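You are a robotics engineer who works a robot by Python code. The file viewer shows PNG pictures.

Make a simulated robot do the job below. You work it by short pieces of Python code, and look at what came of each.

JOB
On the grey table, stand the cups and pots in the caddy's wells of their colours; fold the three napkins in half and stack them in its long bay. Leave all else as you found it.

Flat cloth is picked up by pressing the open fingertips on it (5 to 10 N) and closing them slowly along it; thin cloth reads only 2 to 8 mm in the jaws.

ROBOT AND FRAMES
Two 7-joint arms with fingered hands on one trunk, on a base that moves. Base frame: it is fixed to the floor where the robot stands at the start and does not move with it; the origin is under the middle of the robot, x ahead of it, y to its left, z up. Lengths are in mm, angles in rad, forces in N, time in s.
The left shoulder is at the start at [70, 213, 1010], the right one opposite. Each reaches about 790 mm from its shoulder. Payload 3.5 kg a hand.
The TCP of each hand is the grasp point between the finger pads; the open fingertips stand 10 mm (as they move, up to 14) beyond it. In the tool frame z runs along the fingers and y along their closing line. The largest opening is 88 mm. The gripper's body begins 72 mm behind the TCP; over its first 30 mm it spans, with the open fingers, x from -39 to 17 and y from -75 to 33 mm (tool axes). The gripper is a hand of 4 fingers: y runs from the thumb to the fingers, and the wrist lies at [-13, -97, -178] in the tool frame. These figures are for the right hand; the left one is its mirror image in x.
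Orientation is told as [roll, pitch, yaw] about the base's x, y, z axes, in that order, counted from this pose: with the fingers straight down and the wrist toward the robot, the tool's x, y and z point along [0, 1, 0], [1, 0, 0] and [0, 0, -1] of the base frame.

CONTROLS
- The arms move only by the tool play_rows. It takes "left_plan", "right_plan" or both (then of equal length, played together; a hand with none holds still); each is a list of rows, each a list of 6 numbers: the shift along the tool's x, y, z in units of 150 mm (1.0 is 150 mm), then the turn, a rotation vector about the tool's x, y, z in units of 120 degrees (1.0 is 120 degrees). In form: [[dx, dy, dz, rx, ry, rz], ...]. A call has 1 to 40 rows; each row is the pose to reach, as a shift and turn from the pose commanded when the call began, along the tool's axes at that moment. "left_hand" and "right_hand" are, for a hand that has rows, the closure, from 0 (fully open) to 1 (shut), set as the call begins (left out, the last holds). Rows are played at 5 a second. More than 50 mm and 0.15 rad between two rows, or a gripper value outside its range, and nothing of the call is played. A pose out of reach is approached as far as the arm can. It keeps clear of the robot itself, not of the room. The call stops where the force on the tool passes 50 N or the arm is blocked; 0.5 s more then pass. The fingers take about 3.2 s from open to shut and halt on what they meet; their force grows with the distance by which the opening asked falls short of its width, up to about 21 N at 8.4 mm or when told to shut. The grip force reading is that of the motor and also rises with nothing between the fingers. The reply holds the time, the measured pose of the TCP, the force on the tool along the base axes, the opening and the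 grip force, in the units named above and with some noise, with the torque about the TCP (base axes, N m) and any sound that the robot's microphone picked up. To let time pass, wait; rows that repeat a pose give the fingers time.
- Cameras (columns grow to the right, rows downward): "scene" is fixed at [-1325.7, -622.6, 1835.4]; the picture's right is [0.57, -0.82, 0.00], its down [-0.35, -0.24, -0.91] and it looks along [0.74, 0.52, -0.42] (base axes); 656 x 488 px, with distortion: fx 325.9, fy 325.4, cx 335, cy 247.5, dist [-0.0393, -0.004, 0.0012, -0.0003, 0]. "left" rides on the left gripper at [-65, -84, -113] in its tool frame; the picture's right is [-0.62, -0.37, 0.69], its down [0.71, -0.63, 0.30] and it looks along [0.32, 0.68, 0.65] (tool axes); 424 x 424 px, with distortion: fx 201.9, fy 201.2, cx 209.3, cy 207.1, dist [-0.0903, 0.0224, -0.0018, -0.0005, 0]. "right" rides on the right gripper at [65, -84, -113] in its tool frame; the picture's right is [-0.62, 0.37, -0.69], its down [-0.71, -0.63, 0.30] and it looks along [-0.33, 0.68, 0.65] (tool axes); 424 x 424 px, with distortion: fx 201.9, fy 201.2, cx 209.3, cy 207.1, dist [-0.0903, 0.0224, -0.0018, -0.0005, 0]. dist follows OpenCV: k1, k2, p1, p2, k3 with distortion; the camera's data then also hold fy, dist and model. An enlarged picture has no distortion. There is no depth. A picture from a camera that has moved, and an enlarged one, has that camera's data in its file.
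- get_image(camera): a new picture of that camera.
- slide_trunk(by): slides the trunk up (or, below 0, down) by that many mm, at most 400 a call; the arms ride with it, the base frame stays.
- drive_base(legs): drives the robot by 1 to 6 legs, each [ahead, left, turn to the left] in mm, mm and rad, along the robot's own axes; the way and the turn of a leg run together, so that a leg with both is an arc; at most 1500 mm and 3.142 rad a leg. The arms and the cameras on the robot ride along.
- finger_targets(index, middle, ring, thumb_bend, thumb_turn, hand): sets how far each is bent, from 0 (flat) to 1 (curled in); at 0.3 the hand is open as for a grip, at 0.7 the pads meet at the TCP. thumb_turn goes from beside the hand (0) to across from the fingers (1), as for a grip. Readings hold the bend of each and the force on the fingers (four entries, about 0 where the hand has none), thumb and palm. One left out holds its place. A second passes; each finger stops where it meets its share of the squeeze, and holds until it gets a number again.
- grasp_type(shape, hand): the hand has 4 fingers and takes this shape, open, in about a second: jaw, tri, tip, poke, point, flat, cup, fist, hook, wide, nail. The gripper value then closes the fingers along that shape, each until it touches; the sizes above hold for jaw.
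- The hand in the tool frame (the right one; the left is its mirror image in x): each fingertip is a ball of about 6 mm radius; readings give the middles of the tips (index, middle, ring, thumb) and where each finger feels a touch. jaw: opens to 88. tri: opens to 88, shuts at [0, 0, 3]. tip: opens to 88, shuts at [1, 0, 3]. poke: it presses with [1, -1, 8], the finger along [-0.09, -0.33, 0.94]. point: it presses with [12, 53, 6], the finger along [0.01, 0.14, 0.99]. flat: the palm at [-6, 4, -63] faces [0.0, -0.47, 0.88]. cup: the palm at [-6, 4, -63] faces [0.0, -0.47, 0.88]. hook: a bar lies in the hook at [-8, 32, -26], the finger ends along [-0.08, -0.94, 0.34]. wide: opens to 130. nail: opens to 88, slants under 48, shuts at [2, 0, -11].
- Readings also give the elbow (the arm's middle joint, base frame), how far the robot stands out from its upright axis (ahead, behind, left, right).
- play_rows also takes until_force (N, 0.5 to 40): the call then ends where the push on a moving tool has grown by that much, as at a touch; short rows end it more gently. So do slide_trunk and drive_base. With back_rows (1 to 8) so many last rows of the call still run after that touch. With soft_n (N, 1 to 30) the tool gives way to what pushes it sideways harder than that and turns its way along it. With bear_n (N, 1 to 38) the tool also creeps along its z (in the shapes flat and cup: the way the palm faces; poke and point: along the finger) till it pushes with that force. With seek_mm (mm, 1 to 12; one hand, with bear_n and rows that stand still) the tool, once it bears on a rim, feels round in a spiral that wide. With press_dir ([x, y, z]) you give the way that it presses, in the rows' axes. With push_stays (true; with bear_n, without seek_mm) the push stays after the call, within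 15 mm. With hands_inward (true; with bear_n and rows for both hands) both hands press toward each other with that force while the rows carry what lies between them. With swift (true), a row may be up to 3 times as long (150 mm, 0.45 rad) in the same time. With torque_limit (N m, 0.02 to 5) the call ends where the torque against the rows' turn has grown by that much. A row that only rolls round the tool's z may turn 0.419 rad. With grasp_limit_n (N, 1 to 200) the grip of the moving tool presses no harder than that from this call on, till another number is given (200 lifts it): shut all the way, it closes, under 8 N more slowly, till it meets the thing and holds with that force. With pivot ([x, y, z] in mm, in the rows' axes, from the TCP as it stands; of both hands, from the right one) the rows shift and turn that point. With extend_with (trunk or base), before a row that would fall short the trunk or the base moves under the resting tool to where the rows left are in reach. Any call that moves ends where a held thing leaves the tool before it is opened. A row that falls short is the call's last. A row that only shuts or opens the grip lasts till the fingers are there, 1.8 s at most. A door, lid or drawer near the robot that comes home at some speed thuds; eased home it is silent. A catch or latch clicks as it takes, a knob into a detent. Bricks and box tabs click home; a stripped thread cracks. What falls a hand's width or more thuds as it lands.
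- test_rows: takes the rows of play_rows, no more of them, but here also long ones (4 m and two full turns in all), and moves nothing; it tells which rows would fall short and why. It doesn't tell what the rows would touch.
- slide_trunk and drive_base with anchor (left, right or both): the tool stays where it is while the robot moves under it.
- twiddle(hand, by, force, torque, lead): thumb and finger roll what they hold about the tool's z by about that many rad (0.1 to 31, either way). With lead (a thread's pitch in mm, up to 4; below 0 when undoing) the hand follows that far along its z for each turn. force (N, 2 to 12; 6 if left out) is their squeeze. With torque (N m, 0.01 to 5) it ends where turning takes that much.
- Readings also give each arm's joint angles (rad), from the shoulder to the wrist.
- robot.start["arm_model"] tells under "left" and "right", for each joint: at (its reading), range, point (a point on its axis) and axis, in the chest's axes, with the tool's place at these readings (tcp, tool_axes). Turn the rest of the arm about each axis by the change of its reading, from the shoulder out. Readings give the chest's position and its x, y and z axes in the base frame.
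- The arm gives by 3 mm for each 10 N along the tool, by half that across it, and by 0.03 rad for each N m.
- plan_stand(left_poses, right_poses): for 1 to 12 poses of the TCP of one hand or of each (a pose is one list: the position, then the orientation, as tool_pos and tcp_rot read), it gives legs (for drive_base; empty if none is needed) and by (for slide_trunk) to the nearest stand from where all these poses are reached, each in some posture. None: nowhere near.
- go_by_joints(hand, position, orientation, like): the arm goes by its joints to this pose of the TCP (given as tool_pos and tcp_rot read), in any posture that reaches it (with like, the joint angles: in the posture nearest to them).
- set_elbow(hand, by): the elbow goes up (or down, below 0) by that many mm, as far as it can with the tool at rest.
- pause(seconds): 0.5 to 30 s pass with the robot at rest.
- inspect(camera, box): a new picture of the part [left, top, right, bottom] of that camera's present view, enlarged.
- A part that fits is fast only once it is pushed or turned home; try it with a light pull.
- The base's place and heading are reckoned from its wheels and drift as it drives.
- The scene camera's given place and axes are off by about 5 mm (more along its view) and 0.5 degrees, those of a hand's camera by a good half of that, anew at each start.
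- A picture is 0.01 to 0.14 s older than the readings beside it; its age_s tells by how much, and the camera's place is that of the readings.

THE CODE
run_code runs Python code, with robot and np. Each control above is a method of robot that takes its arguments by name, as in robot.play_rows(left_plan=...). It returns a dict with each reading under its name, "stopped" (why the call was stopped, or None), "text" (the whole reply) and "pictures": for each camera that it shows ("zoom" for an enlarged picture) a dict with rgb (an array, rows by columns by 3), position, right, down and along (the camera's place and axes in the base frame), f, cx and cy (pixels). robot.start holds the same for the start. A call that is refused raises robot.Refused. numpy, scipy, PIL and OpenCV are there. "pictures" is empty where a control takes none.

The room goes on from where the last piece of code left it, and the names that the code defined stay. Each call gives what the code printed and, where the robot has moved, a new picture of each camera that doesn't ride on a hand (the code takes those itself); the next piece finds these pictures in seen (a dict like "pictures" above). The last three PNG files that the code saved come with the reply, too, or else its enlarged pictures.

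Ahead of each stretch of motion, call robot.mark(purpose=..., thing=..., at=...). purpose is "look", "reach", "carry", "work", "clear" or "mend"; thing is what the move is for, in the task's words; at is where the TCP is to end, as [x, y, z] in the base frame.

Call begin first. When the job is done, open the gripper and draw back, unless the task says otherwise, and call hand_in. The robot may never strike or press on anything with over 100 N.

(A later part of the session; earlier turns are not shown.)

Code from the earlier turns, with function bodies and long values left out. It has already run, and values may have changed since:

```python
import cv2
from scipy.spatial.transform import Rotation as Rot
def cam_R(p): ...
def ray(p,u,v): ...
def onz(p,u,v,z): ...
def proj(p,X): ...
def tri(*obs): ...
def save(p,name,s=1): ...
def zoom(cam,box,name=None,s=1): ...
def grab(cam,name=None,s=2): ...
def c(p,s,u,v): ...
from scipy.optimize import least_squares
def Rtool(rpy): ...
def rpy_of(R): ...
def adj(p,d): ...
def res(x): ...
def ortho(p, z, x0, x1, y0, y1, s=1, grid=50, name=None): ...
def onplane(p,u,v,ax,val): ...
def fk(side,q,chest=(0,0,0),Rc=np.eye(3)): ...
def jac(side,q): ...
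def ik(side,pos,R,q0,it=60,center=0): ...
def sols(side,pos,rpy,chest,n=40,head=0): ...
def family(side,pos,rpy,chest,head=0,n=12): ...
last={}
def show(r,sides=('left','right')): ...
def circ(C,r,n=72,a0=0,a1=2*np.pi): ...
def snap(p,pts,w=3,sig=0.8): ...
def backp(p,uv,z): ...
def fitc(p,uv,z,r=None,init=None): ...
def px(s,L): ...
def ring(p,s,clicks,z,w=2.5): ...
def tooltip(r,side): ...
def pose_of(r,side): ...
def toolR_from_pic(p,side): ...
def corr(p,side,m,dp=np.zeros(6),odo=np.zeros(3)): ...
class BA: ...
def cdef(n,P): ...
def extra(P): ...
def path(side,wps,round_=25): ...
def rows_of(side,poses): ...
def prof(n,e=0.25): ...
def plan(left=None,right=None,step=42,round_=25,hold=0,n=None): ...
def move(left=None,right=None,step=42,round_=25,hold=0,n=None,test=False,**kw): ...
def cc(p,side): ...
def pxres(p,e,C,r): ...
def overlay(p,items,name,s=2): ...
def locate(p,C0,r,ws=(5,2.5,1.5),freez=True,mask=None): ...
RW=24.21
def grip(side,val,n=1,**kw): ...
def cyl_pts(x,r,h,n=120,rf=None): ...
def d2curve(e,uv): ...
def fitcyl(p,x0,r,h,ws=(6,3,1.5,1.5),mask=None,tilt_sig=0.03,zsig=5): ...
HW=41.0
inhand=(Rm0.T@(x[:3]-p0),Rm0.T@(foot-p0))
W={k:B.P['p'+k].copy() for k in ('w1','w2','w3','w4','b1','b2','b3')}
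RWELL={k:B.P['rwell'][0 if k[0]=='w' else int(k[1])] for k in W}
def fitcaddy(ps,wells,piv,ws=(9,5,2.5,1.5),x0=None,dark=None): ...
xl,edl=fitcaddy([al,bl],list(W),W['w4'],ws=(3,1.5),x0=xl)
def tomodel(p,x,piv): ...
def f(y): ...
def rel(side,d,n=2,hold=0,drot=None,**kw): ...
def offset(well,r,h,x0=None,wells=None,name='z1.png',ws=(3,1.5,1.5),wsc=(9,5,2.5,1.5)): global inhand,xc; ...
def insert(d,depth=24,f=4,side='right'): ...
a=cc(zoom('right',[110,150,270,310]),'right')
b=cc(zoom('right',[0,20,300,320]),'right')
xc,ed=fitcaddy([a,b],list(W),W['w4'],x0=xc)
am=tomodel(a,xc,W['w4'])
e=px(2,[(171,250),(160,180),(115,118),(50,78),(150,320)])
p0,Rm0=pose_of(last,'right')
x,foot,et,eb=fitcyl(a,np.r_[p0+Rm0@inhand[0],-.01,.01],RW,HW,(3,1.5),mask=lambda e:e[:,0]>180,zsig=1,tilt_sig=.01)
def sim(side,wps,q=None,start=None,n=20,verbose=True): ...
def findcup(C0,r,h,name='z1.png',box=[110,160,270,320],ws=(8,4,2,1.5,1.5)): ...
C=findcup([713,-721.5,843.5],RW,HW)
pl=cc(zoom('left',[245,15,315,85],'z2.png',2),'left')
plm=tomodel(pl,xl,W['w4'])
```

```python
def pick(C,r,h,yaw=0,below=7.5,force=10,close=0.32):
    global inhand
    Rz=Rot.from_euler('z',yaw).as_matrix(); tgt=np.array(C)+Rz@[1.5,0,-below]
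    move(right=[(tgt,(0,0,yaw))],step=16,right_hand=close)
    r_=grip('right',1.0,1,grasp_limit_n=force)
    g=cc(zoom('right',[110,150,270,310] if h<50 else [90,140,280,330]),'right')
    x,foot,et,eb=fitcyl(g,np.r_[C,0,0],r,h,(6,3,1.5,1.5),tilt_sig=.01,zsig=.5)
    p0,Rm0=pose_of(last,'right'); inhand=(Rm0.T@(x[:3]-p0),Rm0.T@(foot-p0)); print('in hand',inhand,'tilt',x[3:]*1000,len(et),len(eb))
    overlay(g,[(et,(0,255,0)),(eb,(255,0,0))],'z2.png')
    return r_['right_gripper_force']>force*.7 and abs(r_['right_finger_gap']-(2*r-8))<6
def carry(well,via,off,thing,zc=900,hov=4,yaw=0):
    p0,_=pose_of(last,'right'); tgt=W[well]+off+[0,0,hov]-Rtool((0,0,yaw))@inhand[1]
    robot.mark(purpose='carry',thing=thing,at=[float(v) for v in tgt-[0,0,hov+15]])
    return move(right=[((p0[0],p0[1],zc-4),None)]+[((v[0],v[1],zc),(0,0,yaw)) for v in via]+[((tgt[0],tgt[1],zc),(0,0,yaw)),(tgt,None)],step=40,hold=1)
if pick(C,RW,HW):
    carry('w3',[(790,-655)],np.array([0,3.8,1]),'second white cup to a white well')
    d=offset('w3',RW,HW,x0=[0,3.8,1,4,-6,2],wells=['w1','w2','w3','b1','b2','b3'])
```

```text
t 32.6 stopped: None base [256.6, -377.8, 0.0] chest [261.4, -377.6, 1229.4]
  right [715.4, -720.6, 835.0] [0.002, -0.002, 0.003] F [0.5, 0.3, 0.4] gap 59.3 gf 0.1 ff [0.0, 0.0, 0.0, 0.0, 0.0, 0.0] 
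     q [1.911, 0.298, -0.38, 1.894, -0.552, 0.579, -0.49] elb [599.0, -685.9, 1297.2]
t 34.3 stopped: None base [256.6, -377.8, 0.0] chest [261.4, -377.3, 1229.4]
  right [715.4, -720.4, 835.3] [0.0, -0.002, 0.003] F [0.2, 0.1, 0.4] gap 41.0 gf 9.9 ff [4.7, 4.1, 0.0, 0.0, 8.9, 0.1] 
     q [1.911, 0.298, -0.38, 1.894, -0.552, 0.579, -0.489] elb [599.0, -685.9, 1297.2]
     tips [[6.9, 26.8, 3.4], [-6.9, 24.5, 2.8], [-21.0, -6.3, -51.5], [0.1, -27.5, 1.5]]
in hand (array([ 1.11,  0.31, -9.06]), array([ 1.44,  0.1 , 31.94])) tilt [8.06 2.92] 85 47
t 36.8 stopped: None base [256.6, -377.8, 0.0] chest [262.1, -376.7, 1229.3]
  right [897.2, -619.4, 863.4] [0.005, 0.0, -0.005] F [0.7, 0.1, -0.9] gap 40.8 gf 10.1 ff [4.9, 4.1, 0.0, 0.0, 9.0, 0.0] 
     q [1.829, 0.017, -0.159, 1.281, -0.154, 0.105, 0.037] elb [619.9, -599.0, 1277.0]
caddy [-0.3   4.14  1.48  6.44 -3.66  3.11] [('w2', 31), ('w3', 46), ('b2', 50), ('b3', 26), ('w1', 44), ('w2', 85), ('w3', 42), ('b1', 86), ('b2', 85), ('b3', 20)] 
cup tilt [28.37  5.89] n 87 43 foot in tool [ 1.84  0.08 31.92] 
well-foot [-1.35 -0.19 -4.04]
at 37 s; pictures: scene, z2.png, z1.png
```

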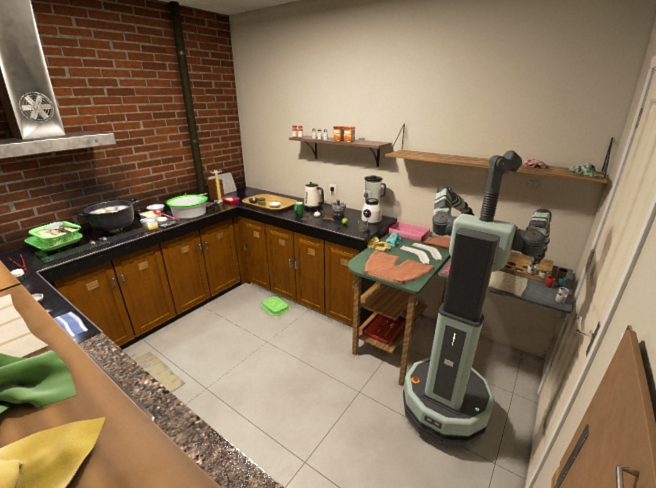

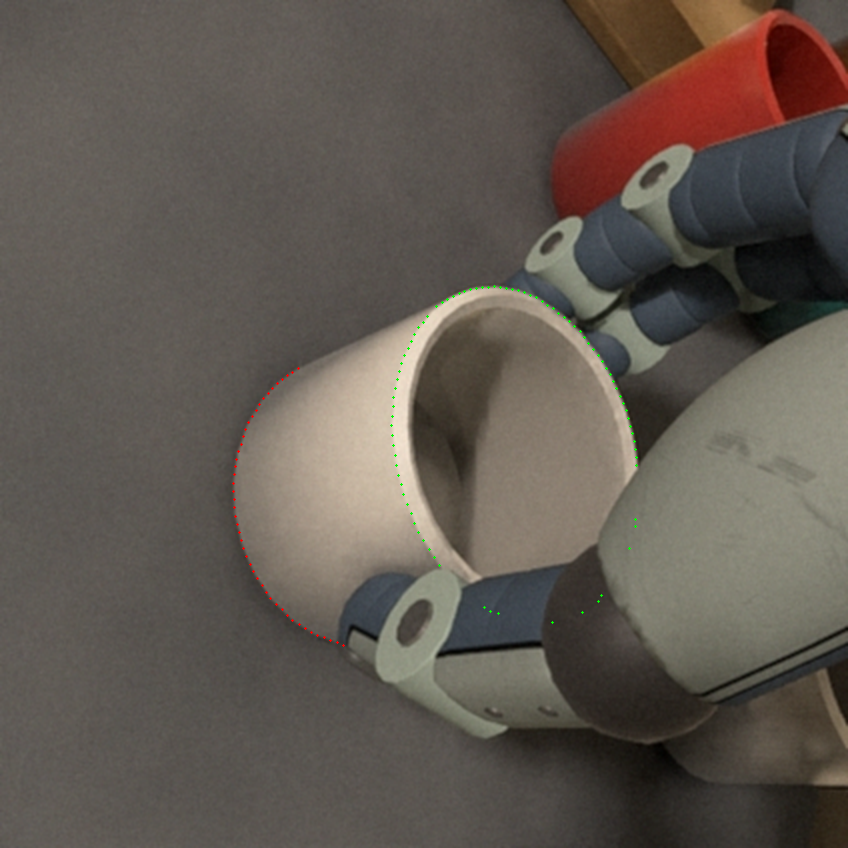

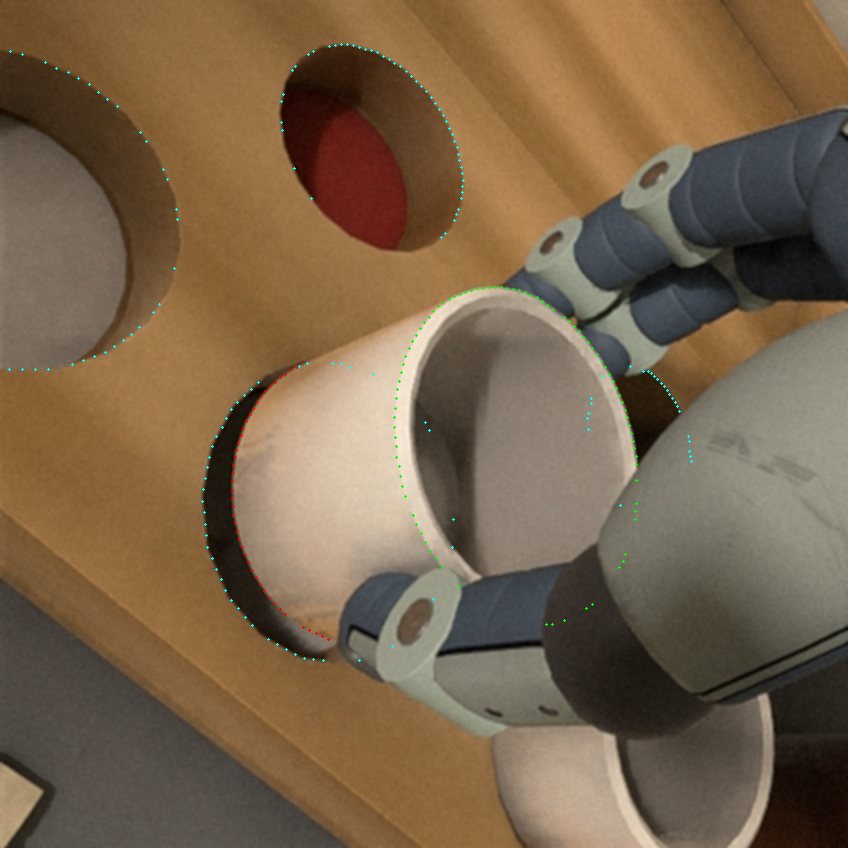

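```python
r=insert([-1.5,-0.2,d[2]],depth=19,f=3)
zoom('right',[110,150,270,310],'z1.png',2);
```

```text
t 38.6 stopped: None base [256.6, -377.8, 0.0] chest [261.9, -376.6, 1229.3]
  right [895.5, -619.4, 843.6] [0.005, 0.0, -0.005] F [-0.2, 0.6, 1.8] gap 40.8 gf 9.4 ff [4.7, 4.1, 0.0, 0.1, 9.6, 0.0] 
     q [1.772, 0.021, -0.154, 1.241, -0.148, 0.122, 0.038] elb [622.0, -600.1, 1261.0]
sank below the wood by 15.8
at 39 s; pictures: scene, z1.png
```

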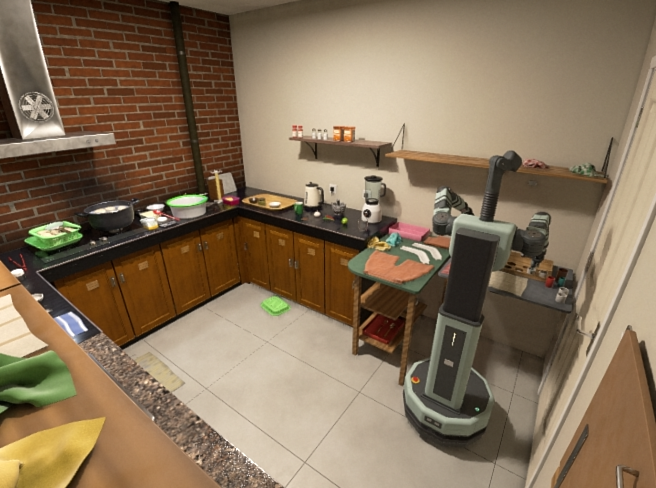

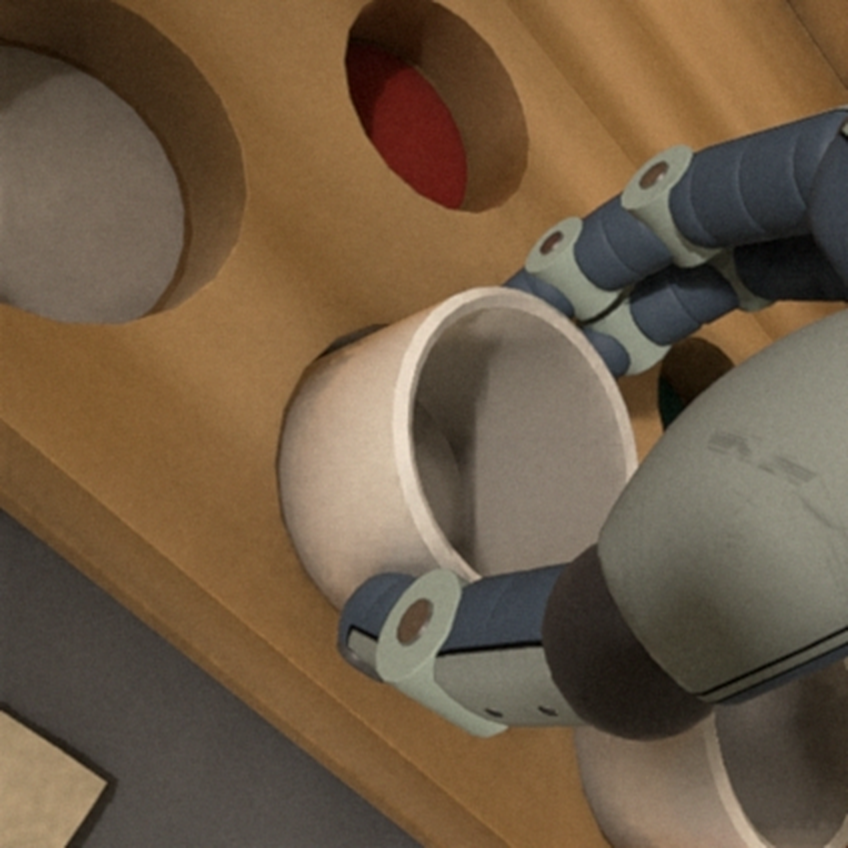

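```python
robot.mark(purpose='clear',thing='white cup in its well',at=[895,-619,895])
grip('right',0.30,1)
robot.mark(purpose='reach',thing='third white cup',at=[748,-812,836])
wp=[((895,-619,895),(0,0,0)),((748,-811,897),(0,0,-.4)),((748,-811,866),None)]
sim('right',wp)
move(right=wp,step=42,hold=1)
C=findcup([748,-811.5,843],RW,HW)
zoom('scene',[530,240,600,310],'z3.png',1.5);
```

```text
t 40.2 stopped: None base [256.6, -377.8, 0.0] chest [262.0, -376.6, 1229.3]
  right [895.6, -619.4, 842.3] [0.005, 0.002, -0.005] F [0.3, 0.4, 0.4] gap 59.8 gf 0.0 ff [0.1, 0.1, 0.0, 0.0, 0.1, 0.0] 
     q [1.768, 0.021, -0.154, 1.236, -0.148, 0.12, 0.038] elb [622.0, -599.9, 1259.1]
     tips [[7.6, 36.9, 2.7], [-6.9, 35.8, 2.9], [-20.5, -6.7, -46.7], [0.0, -37.9, 2.0]]
sim q [ 2.    0.36 -0.4   1.74 -0.25  0.42 -0.03] err 0.0 elbow [ 590. -700. 1318.] y range -700.0 -597.0 zmax 1343.0 margin 0.42
t 42.8 stopped: None base [256.6, -377.8, 0.0] chest [261.4, -377.3, 1230.1]
  right [748.5, -812.0, 866.0] [-0.004, 0.0, -0.398] F [-0.2, -0.4, 0.7] gap 60.0 gf 0.1 ff [0.1, 0.0, 0.1, 0.0, 0.1, 0.0] 
     q [1.995, 0.337, -0.415, 1.752, -0.262, 0.426, -0.019] elb [588.0, -698.0, 1319.0]
cup rim [ 748.15 -811.29  843.2 ] n 71 51
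at 43 s; pictures: scene, z1.png, z3.png
```

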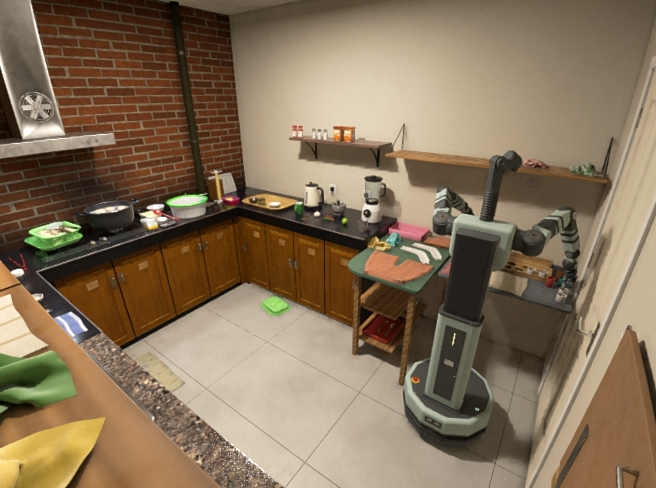

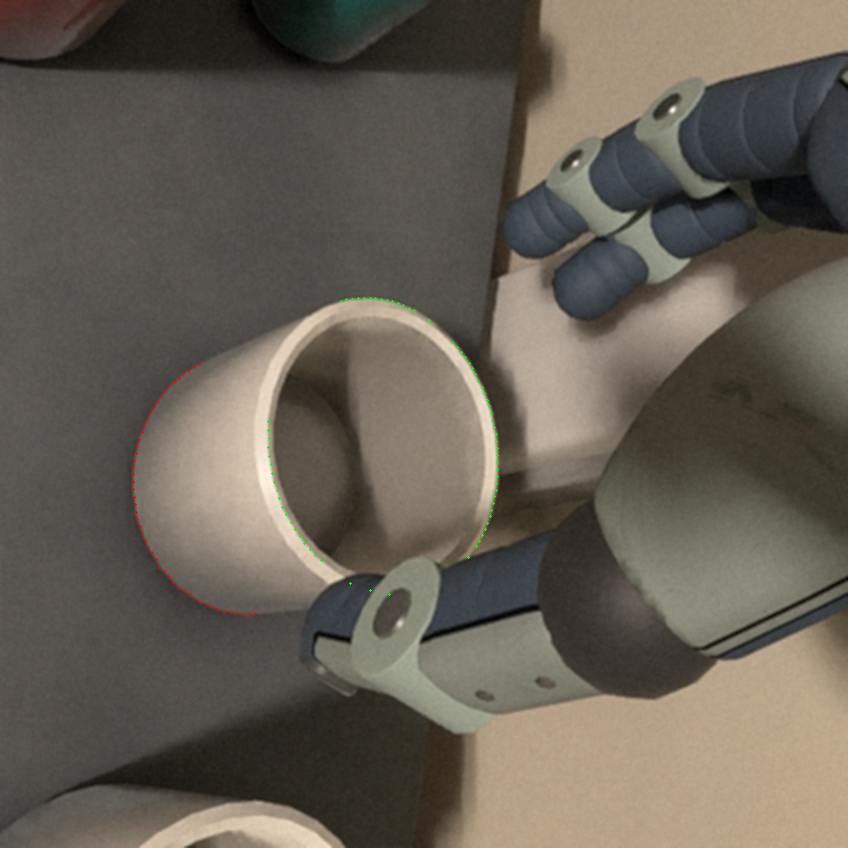

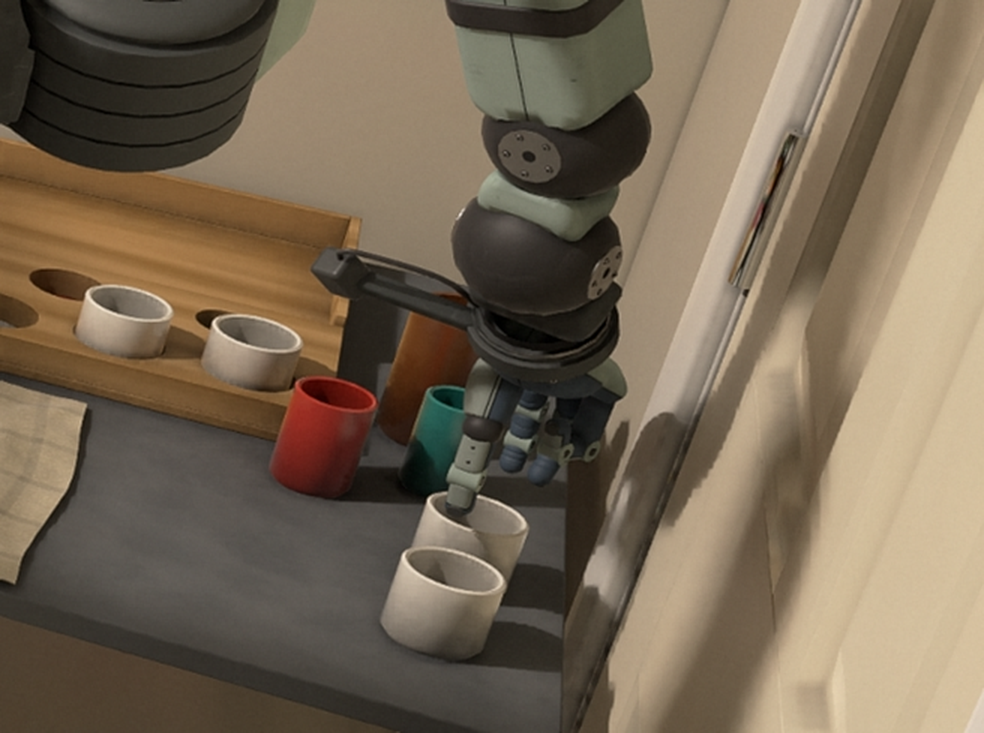

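```python
if pick(C,RW,HW,yaw=-.4):
    carry('w2',[(790,-640)],np.array([-0.6,4.2,1.3]),'third white cup to a white well',zc=902)
    d=offset('w2',RW,HW,x0=[-0.3,4.1,1.4,6,-4,3],wells=['w1','w2','b1','b2'])
```

```text
t 43.8 stopped: None base [256.6, -377.8, 0.0] chest [261.6, -377.5, 1230.1]
  right [749.8, -812.4, 835.9] [0.003, -0.001, -0.398] F [0.3, -0.1, 0.2] gap 58.8 gf 0.0 ff [0.0, 0.0, 0.0, 0.0, 0.1, 0.0] 
     q [1.894, 0.36, -0.374, 1.677, -0.258, 0.454, -0.007] elb [594.0, -703.0, 1290.9]
t 45.5 stopped: None base [256.6, -377.8, 0.0] chest [261.6, -377.4, 1230.1]
  right [749.8, -812.3, 836.0] [0.004, -0.001, -0.396] F [0.5, -0.2, -0.1] gap 41.0 gf 10.0 ff [5.2, 4.3, 0.1, 0.0, 9.5, 0.0] 
     q [1.894, 0.36, -0.374, 1.677, -0.258, 0.452, -0.007] elb [594.0, -703.0, 1290.9]
     tips [[7.5, 26.2, 3.7], [-6.9, 25.5, 2.3], [-20.7, -5.8, -51.1], [0.2, -28.1, 1.5]]
in hand (array([-0.59, -1.47, -6.21]), array([ 1.14,  1.33, 34.66])) tilt [ 15.88 -81.76] 58 16
t 49.1 stopped: None base [256.6, -377.8, 0.0] chest [262.2, -376.4, 1229.9]
  right [893.6, -548.3, 865.6] [0.002, 0.002, -0.002] F [0.3, 0.5, -0.5] gap 40.1 gf 10.5 ff [5.1, 4.5, 0.0, 0.0, 9.7, 0.0] 
     q [1.85, -0.117, -0.066, 1.316, -0.021, 0.112, 0.134] elb [616.8, -557.1, 1283.0]
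caddy [-1.2   4.17  2.89 10.16  8.89  5.14] [('w1', 43), ('w2', 20), ('b1', 27), ('b2', 26), ('w1', 72), ('w2', 26), ('b1', 79), ('b2', 22)] 
cup tilt [ 55.16 -71.75] n 47 31 foot in tool [ 0.77  2.95 36.79] 
well-foot [-1.93  0.11  0.03]
at 49 s; pictures: scene, z2.png, z1.png
```

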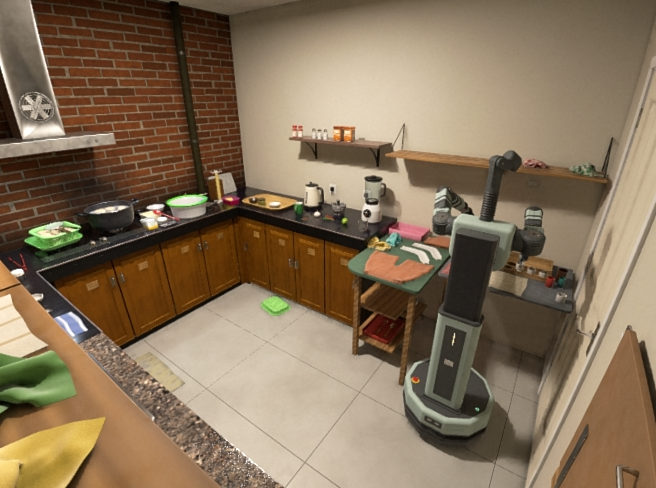

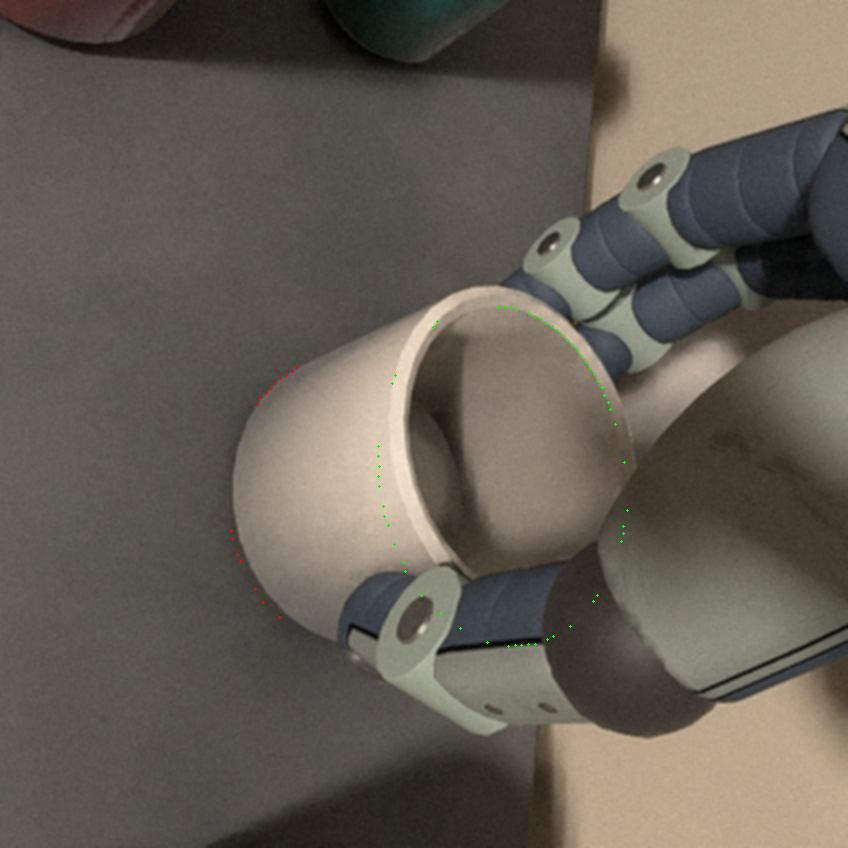

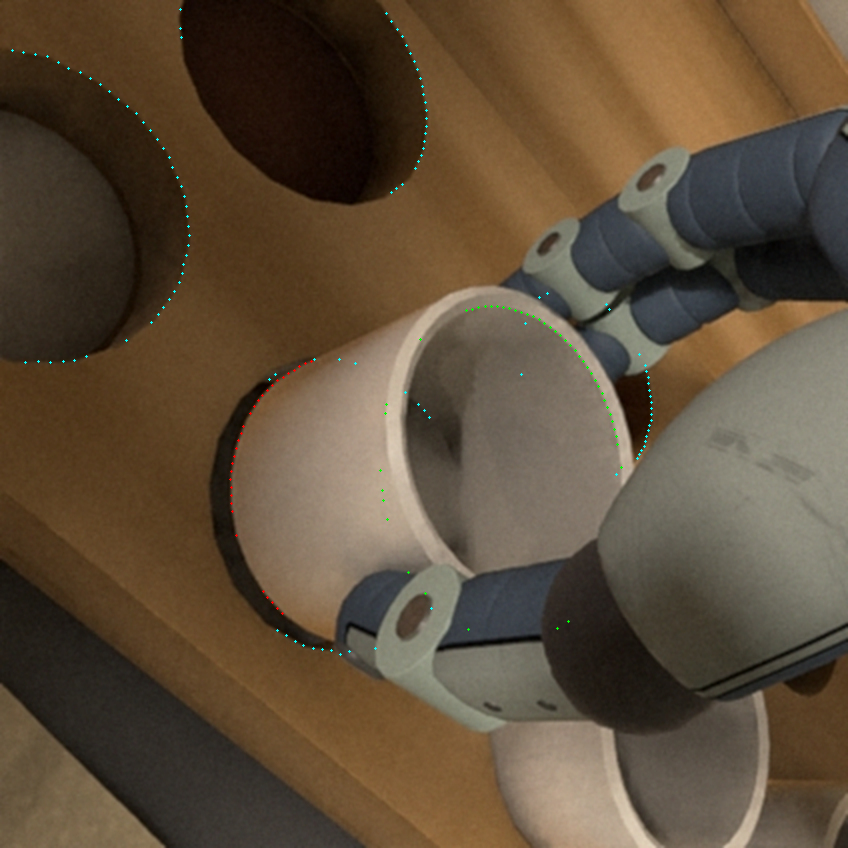

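```python
def fitcaddy(ps,wells,piv,ws=(9,5,2.5,1.5),x0=None,rot0=(5,-5,2.5),rsig=0.5):
    x=np.zeros(6) if x0 is None else np.array(x0,float); piv=np.array(piv,float)
    def model(y,k): return (circ(W[k],RWELL[k],90)-piv)@cv2.Rodrigues(y[3:]/1000)[0].T+piv+y[:3]
    ps2=[dict(p,rgb=(np.sqrt(p['rgb']/255.)*255)) for p in ps]
    for w in ws:
        ed=[]
        for p,p2 in zip(ps,ps2):
            H_,W_=p['rgb'].shape[:2]
            for k in wells:
                X=model(x,k)
                if (((X-p['position'])@p['along'])<20).any(): continue
                e,g=snap(p2,proj(p,X),max(1.25,w*min(1,p['f']/500)))
                if len(e)==0: continue
                ok=(e[:,0]>3)&(e[:,0]<W_-4)&(e[:,1]>3)&(e[:,1]<H_-4)&(g>0.5)
                if ok.sum()>8: ed.append((p,k,e[ok]))
        def f(y):
            r=np.concatenate([d2curve(e,proj(p,model(y,k))) for p,k,e in ed]); c_=max(.35,w/6)
            return np.r_[np.sign(r)*c_*np.sqrt(np.log1p((r/c_)**2)),(y[3:]-rot0)*rsig]
        s=least_squares(f,x); x=s.x
    out=[]
    for p,k,e in ed: out.append((p,k,e[np.abs(d2curve(e,proj(p,model(x,k))))<.8]))
    return x,out
inhand=(np.array([0.8,0.3,-9.]),np.array([1.5,0.1,32.]))
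d=offset('w2',RW,HW,x0=[-0.5,4.1,1.4,5,-5,2.5],wells=['w1','w2','b1','b2'],wsc=(5,3,2,1.5))
pl=cc(zoom('left',[250,60,320,130],'z2.png',2),'left'); 
```

```text
caddy [-0.74  4.32  1.49  6.5  -3.59  1.74] [('w1', 28), ('w2', 42), ('b1', 43), ('b2', 25), ('w1', 85), ('w2', 43), ('b1', 90), ('b2', 21)] 
cup tilt [1.72 2.58] n 85 47 foot in tool [ 1.56  0.27 32.57] 
well-foot [ 1.2  -0.53 -5.6 ]
at 49 s; pictures: z1.png, z2.png
```

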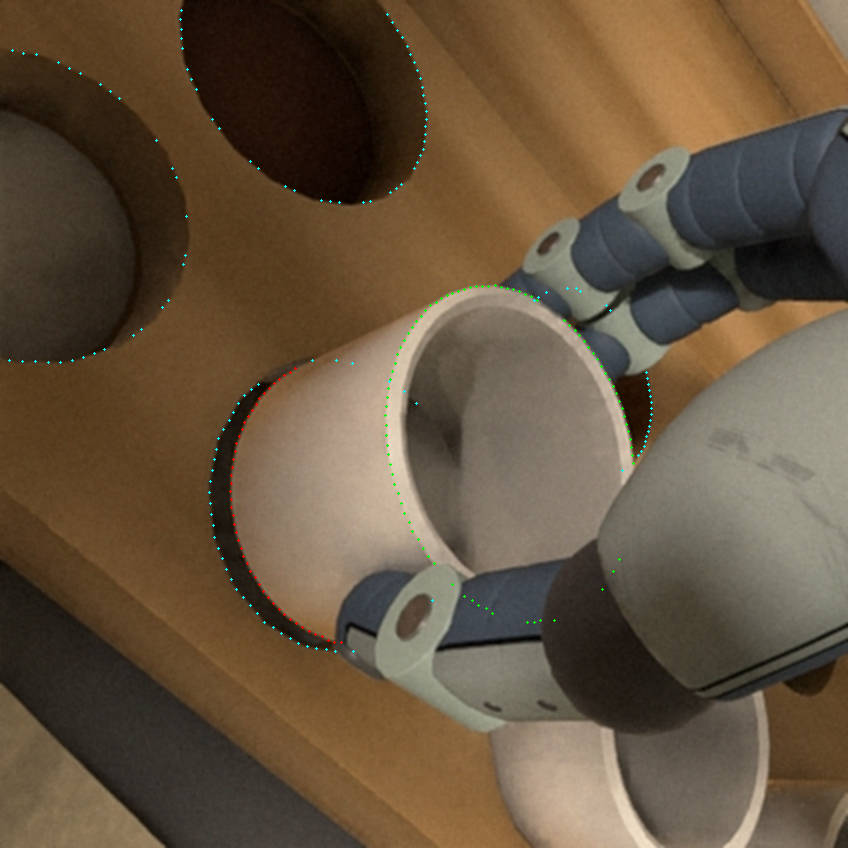

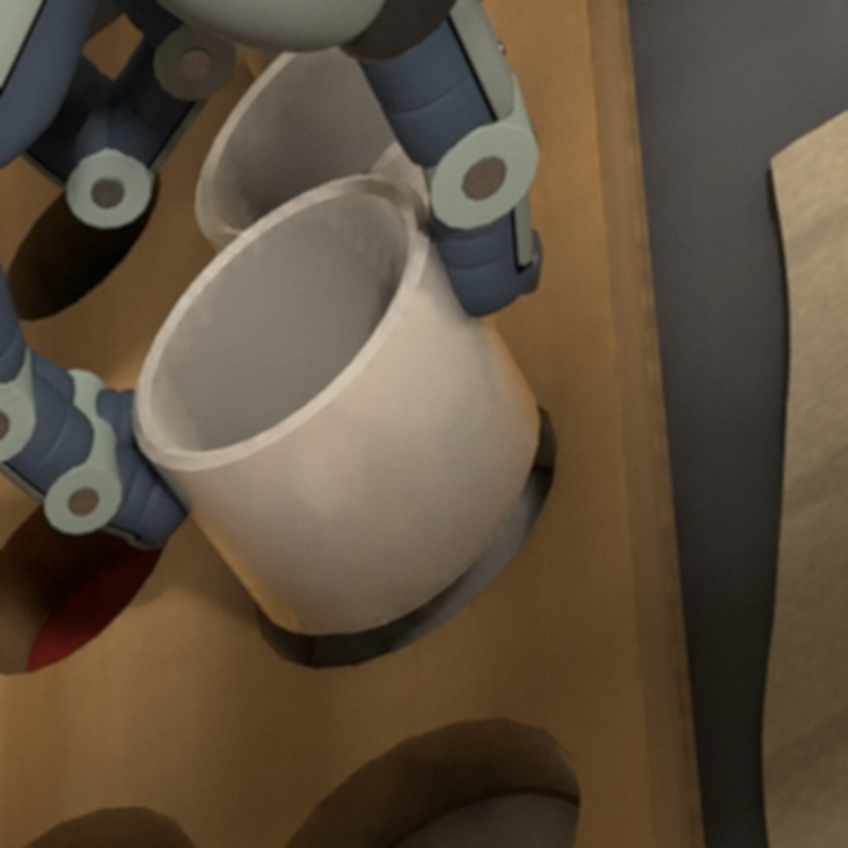

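```python
r=insert([1.1,-0.5,d[2]],depth=19,f=3)
zoom('right',[110,150,270,310],'z1.png',2);
```

```text
t 51.6 stopped: stopped in row 9 (right hand): the force on the tool changed by as much as was asked; the commanded pose now lies on the row's line, as far along as the tool got base [256.6, -377.8, 0.0] chest [261.9, -376.4, 1229.9]
  right [895.5, -548.8, 844.5] [0.003, 0.002, 0.0] F [0.2, 0.5, 0.9] gap 40.1 gf 10.1 ff [5.4, 4.2, 0.0, 0.1, 9.6, 0.1] 
     q [1.78, -0.112, -0.07, 1.251, -0.017, 0.115, 0.131] elb [620.0, -558.0, 1263.1]
sank below the wood by 15.5
at 52 s; pictures: scene, z1.png
```

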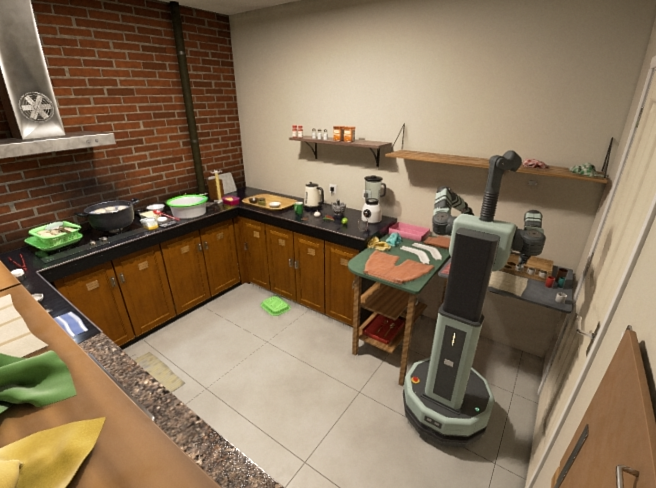

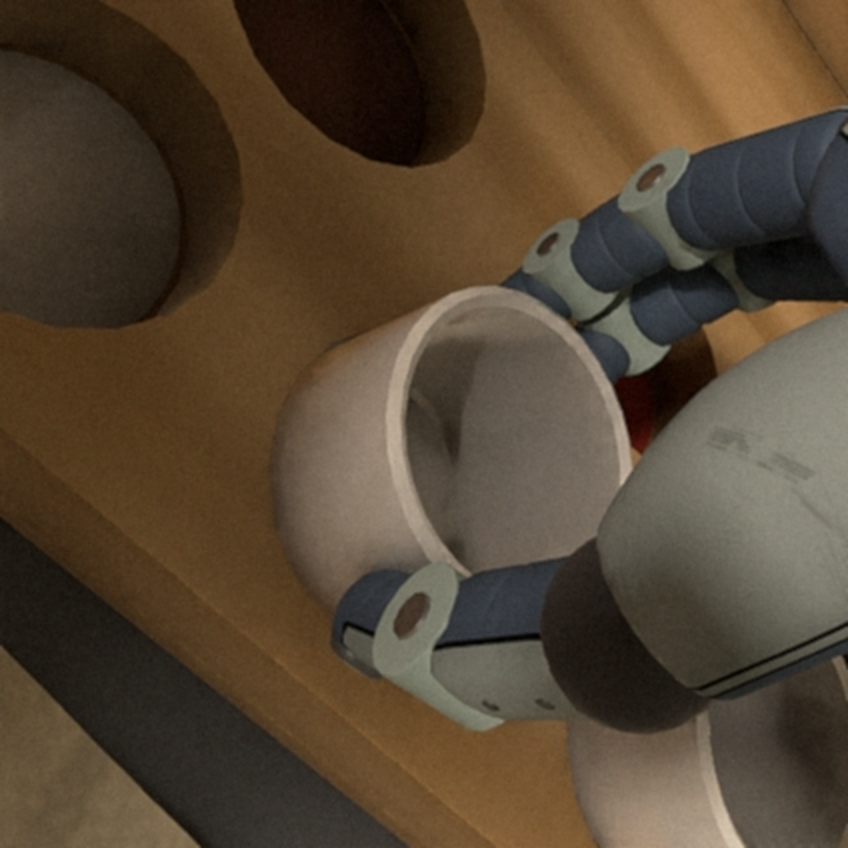

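```python
robot.mark(purpose='clear',thing='white cup in its well',at=[895,-549,892])
grip('right',0.30,1)
robot.mark(purpose='reach',thing='fourth white cup',at=[672,-803,836])
wp=[((895,-549,892),(0,0,0)),((672,-803,892),(0,0,-.4)),((672,-803,866),None)]
q=sim('right',wp)
sim('right',[((672,-803,900),None),((895,-478,900),(0,0,0)),((895,-478,845),None)],q=q,start=([672,-803,866],[0,0,-.4]))
move(right=wp,step=44,hold=1)
C=findcup([671.5,-803,843],RW,HW,ws=(5,3,2,1.5,1.5))
```

```text
t 53.3 stopped: None base [256.6, -377.8, 0.0] chest [262.0, -376.4, 1230.0]
  right [894.7, -549.1, 844.6] [0.002, 0.002, -0.002] F [0.6, 0.2, 0.4] gap 63.6 gf 0.0 ff [0.1, 0.0, 0.0, 0.1, 0.1, 0.1] 
     q [1.784, -0.112, -0.068, 1.257, -0.016, 0.12, 0.133] elb [619.9, -558.0, 1264.0]
     tips [[8.7, 36.7, 3.6], [-7.3, 36.8, 3.4], [-20.4, -5.9, -47.3], [0.0, -37.3, 2.8]]
sim q [ 2.05  0.42 -0.49  2.01 -0.4   0.62 -0.23] err 0.0 elbow [ 577. -719. 1329.] y range -719.0 -556.0 zmax 1355.0 margin 0.29
sim q [ 1.76 -0.25 -0.01  1.19  0.1   0.06  0.23] err 0.0 elbow [ 617. -515. 1255.] y range -713.0 -514.0 zmax 1363.0 margin 0.15
t 56.7 stopped: None base [256.6, -377.8, 0.0] chest [261.2, -377.7, 1230.1]
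  right [672.7, -802.9, 865.9] [0.0, -0.003, -0.4] F [-0.3, 0.4, 0.4] gap 63.4 gf 0.0 ff [0.1, 0.0, 0.0, 0.0, 0.0, 0.1] 
     q [2.059, 0.422, -0.485, 2.019, -0.386, 0.63, -0.232] elb [572.1, -723.0, 1331.1]
cup rim [ 670.89 -802.19  843.88] n 95 51
at 57 s; pictures: scene, z1.png
```

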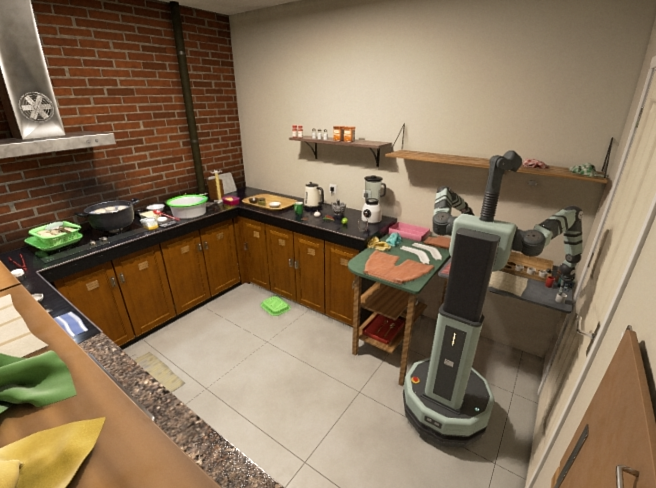

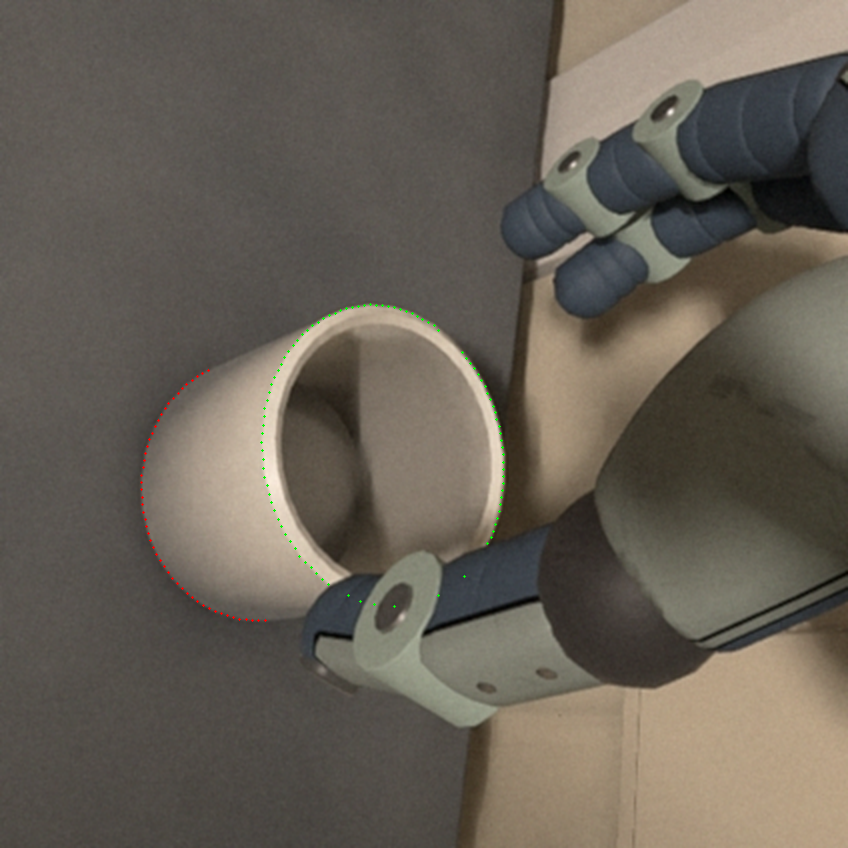

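```python
def pick(C,r,h,yaw=0,below=7.5,force=10,close=0.32):
    global inhand
    Rz=Rot.from_euler('z',yaw).as_matrix(); tgt=np.array(C)+Rz@[0.7,-0.5,-below]
    move(right=[(tgt,(0,0,yaw))],step=16,right_hand=close)
    r_=grip('right',1.0,1,grasp_limit_n=force)
    g=cc(zoom('right',[110,150,270,310] if h<50 else [90,140,280,330]),'right')
    ft=np.array(r_['right_fingertips']); p0,Rm0=pose_of(last,'right')
    c0=p0+Rm0@[0.7,((ft[0,1]+ft[1,1])/2+ft[3,1])/2+1.2,0]; c0[2]=C[2]+.6
    x,foot,et,eb=fitcyl(g,np.r_[c0,0,0],r,h,(3,2,1.5,1.5),tilt_sig=.01,zsig=.5)
    inhand=(Rm0.T@(x[:3]-p0),Rm0.T@(foot-p0)); print('in hand',inhand,'tilt',x[3:]*1000,len(et),len(eb))
    overlay(g,[(et,(0,255,0)),(eb,(255,0,0))],'z2.png')
    return r_['right_gripper_force']>force*.7 and abs(r_['right_finger_gap']-(2*r-8))<6 and len(eb)>25 and np.abs(x[3:]).max()<.05
if pick(C,RW,HW,yaw=-.4):
    carry('w1',[(780,-600)],np.array([-1,4.4,1.5]),'fourth white cup to a white well',zc=898)
    d=offset('w1',RW,HW,x0=[-1,4.4,1.5,5,-5,2.5],wells=['w1','b1','b2'],wsc=(5,3,2,1.5))
```

```text
t 57.9 stopped: None base [256.6, -377.8, 0.0] chest [261.0, -377.6, 1230.1]
  right [671.3, -803.1, 837.1] [0.002, -0.003, -0.4] F [0.2, 0.3, 0.2] gap 59.5 gf 0.0 ff [0.0, 0.1, 0.1, 0.1, 0.0, 0.1] 
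     q [1.953, 0.449, -0.433, 1.953, -0.379, 0.668, -0.22] elb [579.0, -728.1, 1303.1]
t 59.6 stopped: None base [256.6, -377.8, 0.0] chest [261.1, -377.7, 1230.1]
  right [671.3, -803.2, 837.0] [0.002, -0.003, -0.4] F [0.0, 0.5, 0.5] gap 40.3 gf 9.8 ff [5.1, 4.7, 0.1, 0.1, 9.6, 0.1] 
     q [1.953, 0.449, -0.433, 1.953, -0.379, 0.667, -0.22] elb [579.0, -728.1, 1303.1]
     tips [[6.9, 27.0, 3.8], [-8.1, 25.8, 3.8], [-20.9, -6.0, -51.1], [0.6, -28.1, 3.0]]
in hand (array([ 0.92,  1.08, -7.02]), array([ 1.16,  0.99, 33.98])) tilt [ 6.73 -3.7 ] 81 47
t 63.8 stopped: None base [256.6, -377.8, 0.0] chest [262.1, -376.1, 1230.0]
  right [893.8, -477.3, 863.0] [0.0, 0.005, 0.0] F [0.3, 0.7, -0.6] gap 40.1 gf 9.8 ff [4.7, 4.8, 0.0, 0.1, 9.7, 0.0] 
     q [1.824, -0.208, 0.08, 1.246, 0.154, 0.061, 0.173] elb [613.1, -526.1, 1275.0]
caddy [-0.61  4.25  1.01  5.   -5.19  2.19] [('w1', 48), ('b1', 39), ('b2', 12), ('w1', 55), ('b1', 43), ('b2', 22)] 
cup tilt [2.4  7.35] n 75 47 foot in tool [ 1.03  0.52 33.36] 
well-foot [ 0.46 -0.85 -2.73]
at 64 s; pictures: scene, z2.png, z1.png
```

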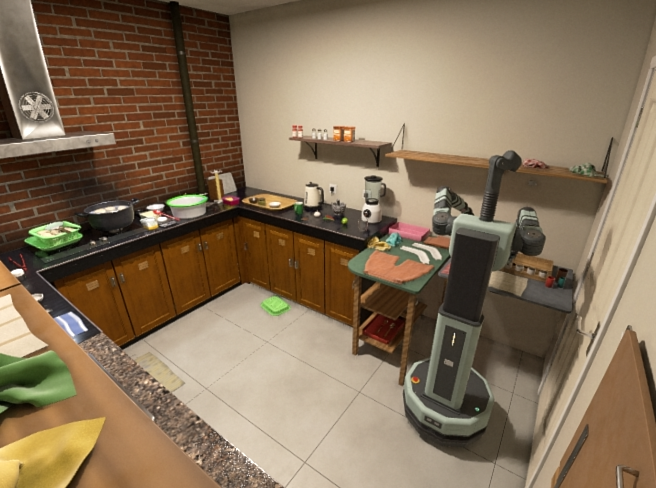

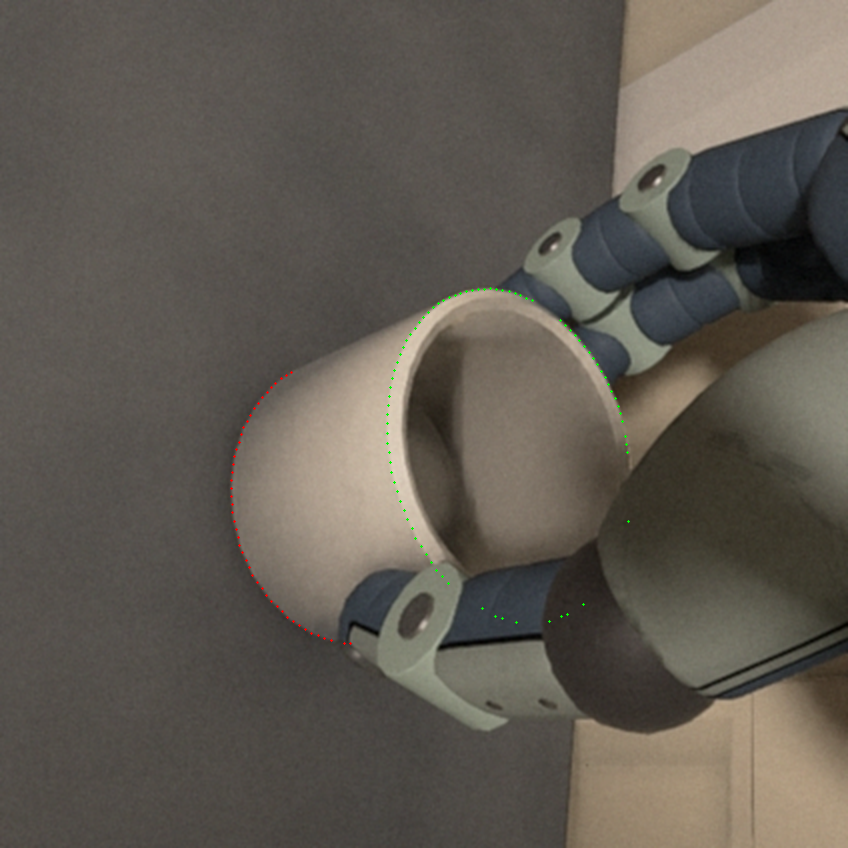

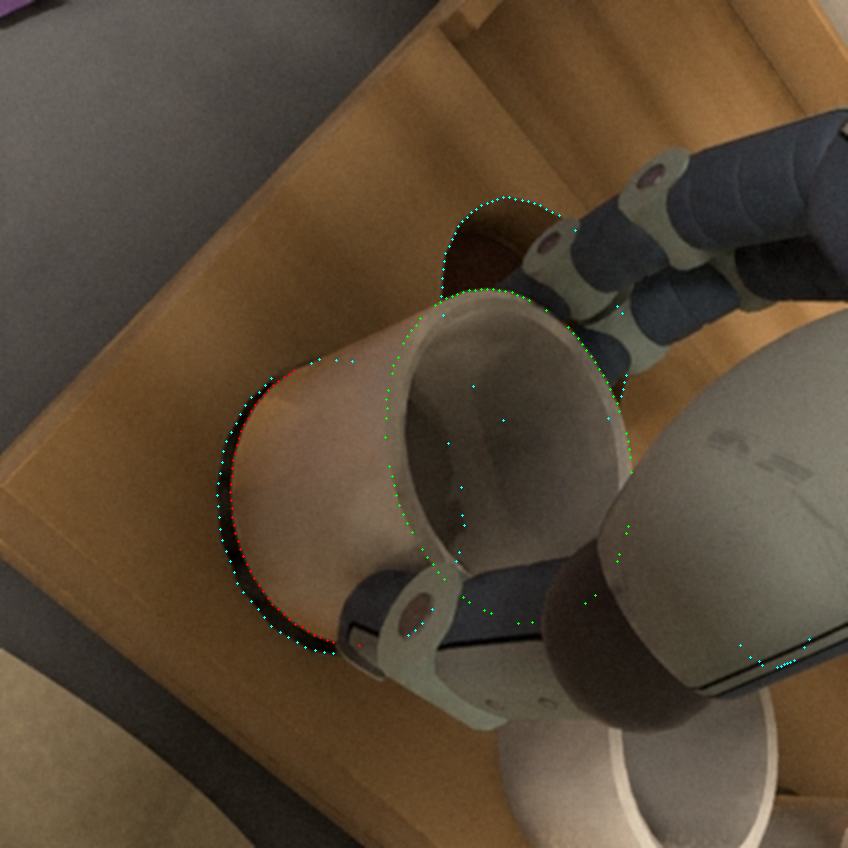

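```python
r=insert([0.3,-0.6,d[2]],depth=19,f=3)
zoom('right',[110,150,270,310],'z1.png',2);
for nm,wp in dict(teal=[((894,-478,915),None),((855,-794,915),(0,0,-.2)),((855,-794,853),None),((855,-794,930),None),((961,-673,930),(0,0,0)),((961,-673,860),None)],
  brown=[((894,-478,940),None),((926,-789,940),(0,0,-.2)),((926,-789,878),None),((926,-789,980),None),((960,-492,980),(0,0,0)),((960,-492,885),None)]).items():
    print(nm); sim('right',wp,n=60); sim('right',wp[:3])
    at,Ln=path('right',wp); print(robot.test_rows(right_plan=rows_of('right',[at(u*Ln) for u in np.linspace(0,1,31)[1:]]))['text'][:400])
```

```text
t 66.1 stopped: stopped in row 8 (right hand): the force on the tool changed by as much as was asked; the commanded pose now lies on the row's line, as far along as the tool got base [256.6, -377.8, 0.0] chest [262.1, -376.2, 1229.9]
  right [893.6, -478.5, 845.4] [0.0, 0.005, 0.0] F [0.7, 0.4, 0.6] gap 39.8 gf 10.6 ff [5.3, 5.2, 0.1, 0.1, 9.7, 0.0] 
     q [1.77, -0.206, 0.072, 1.199, 0.154, 0.07, 0.168] elb [614.9, -526.9, 1258.9]
sank below the wood by 14.9
teal
sim q [ 1.56  0.18 -0.07  0.65 -0.17 -0.25 -0.05] err 0.0001 elbow [ 620. -642. 1197.] y range -703.0 -525.0 zmax 1333.0 margin 0.2
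sim q [ 1.8   0.39 -0.21  1.24 -0.23  0.1  -0.13] err 0.0 elbow [ 601. -704. 1265.] y range -704.0 -525.0 zmax 1333.0 margin 0.2
every row is in reach
right fingertips at the last pose, as now bent (base frame): [[988.0, -666.0, 858.0], [987.0, -681.0, 858.0], [957.0, -695.0, 916.0], [933.0, -673.0, 858.0]]
brown
sim q [ 1.68 -0.17  0.    0.81  0.09 -0.23  0.13] err 0.0 elbow [ 623. -536. 1231.] y range -694.0 -525.0 zmax 1337.0 margin 0.2
sim q [ 1.67  0.36 -0.11  0.82 -0.17 -0.2  -0.05] err 0.0001 elbow [ 607. -694. 1229.] y range -694.0 -525.0 zmax 1337.0 margin 0.2
every row is in reach
right fingertips at the last pose, as now bent (base frame): [[987.0, -485.0, 882.0], [986.0, -500.0, 882.0], [955.0, -514.0, 940.0], [932.0, -492.0, 882.0]]
at 66 s; pictures: scene, z1.png
```

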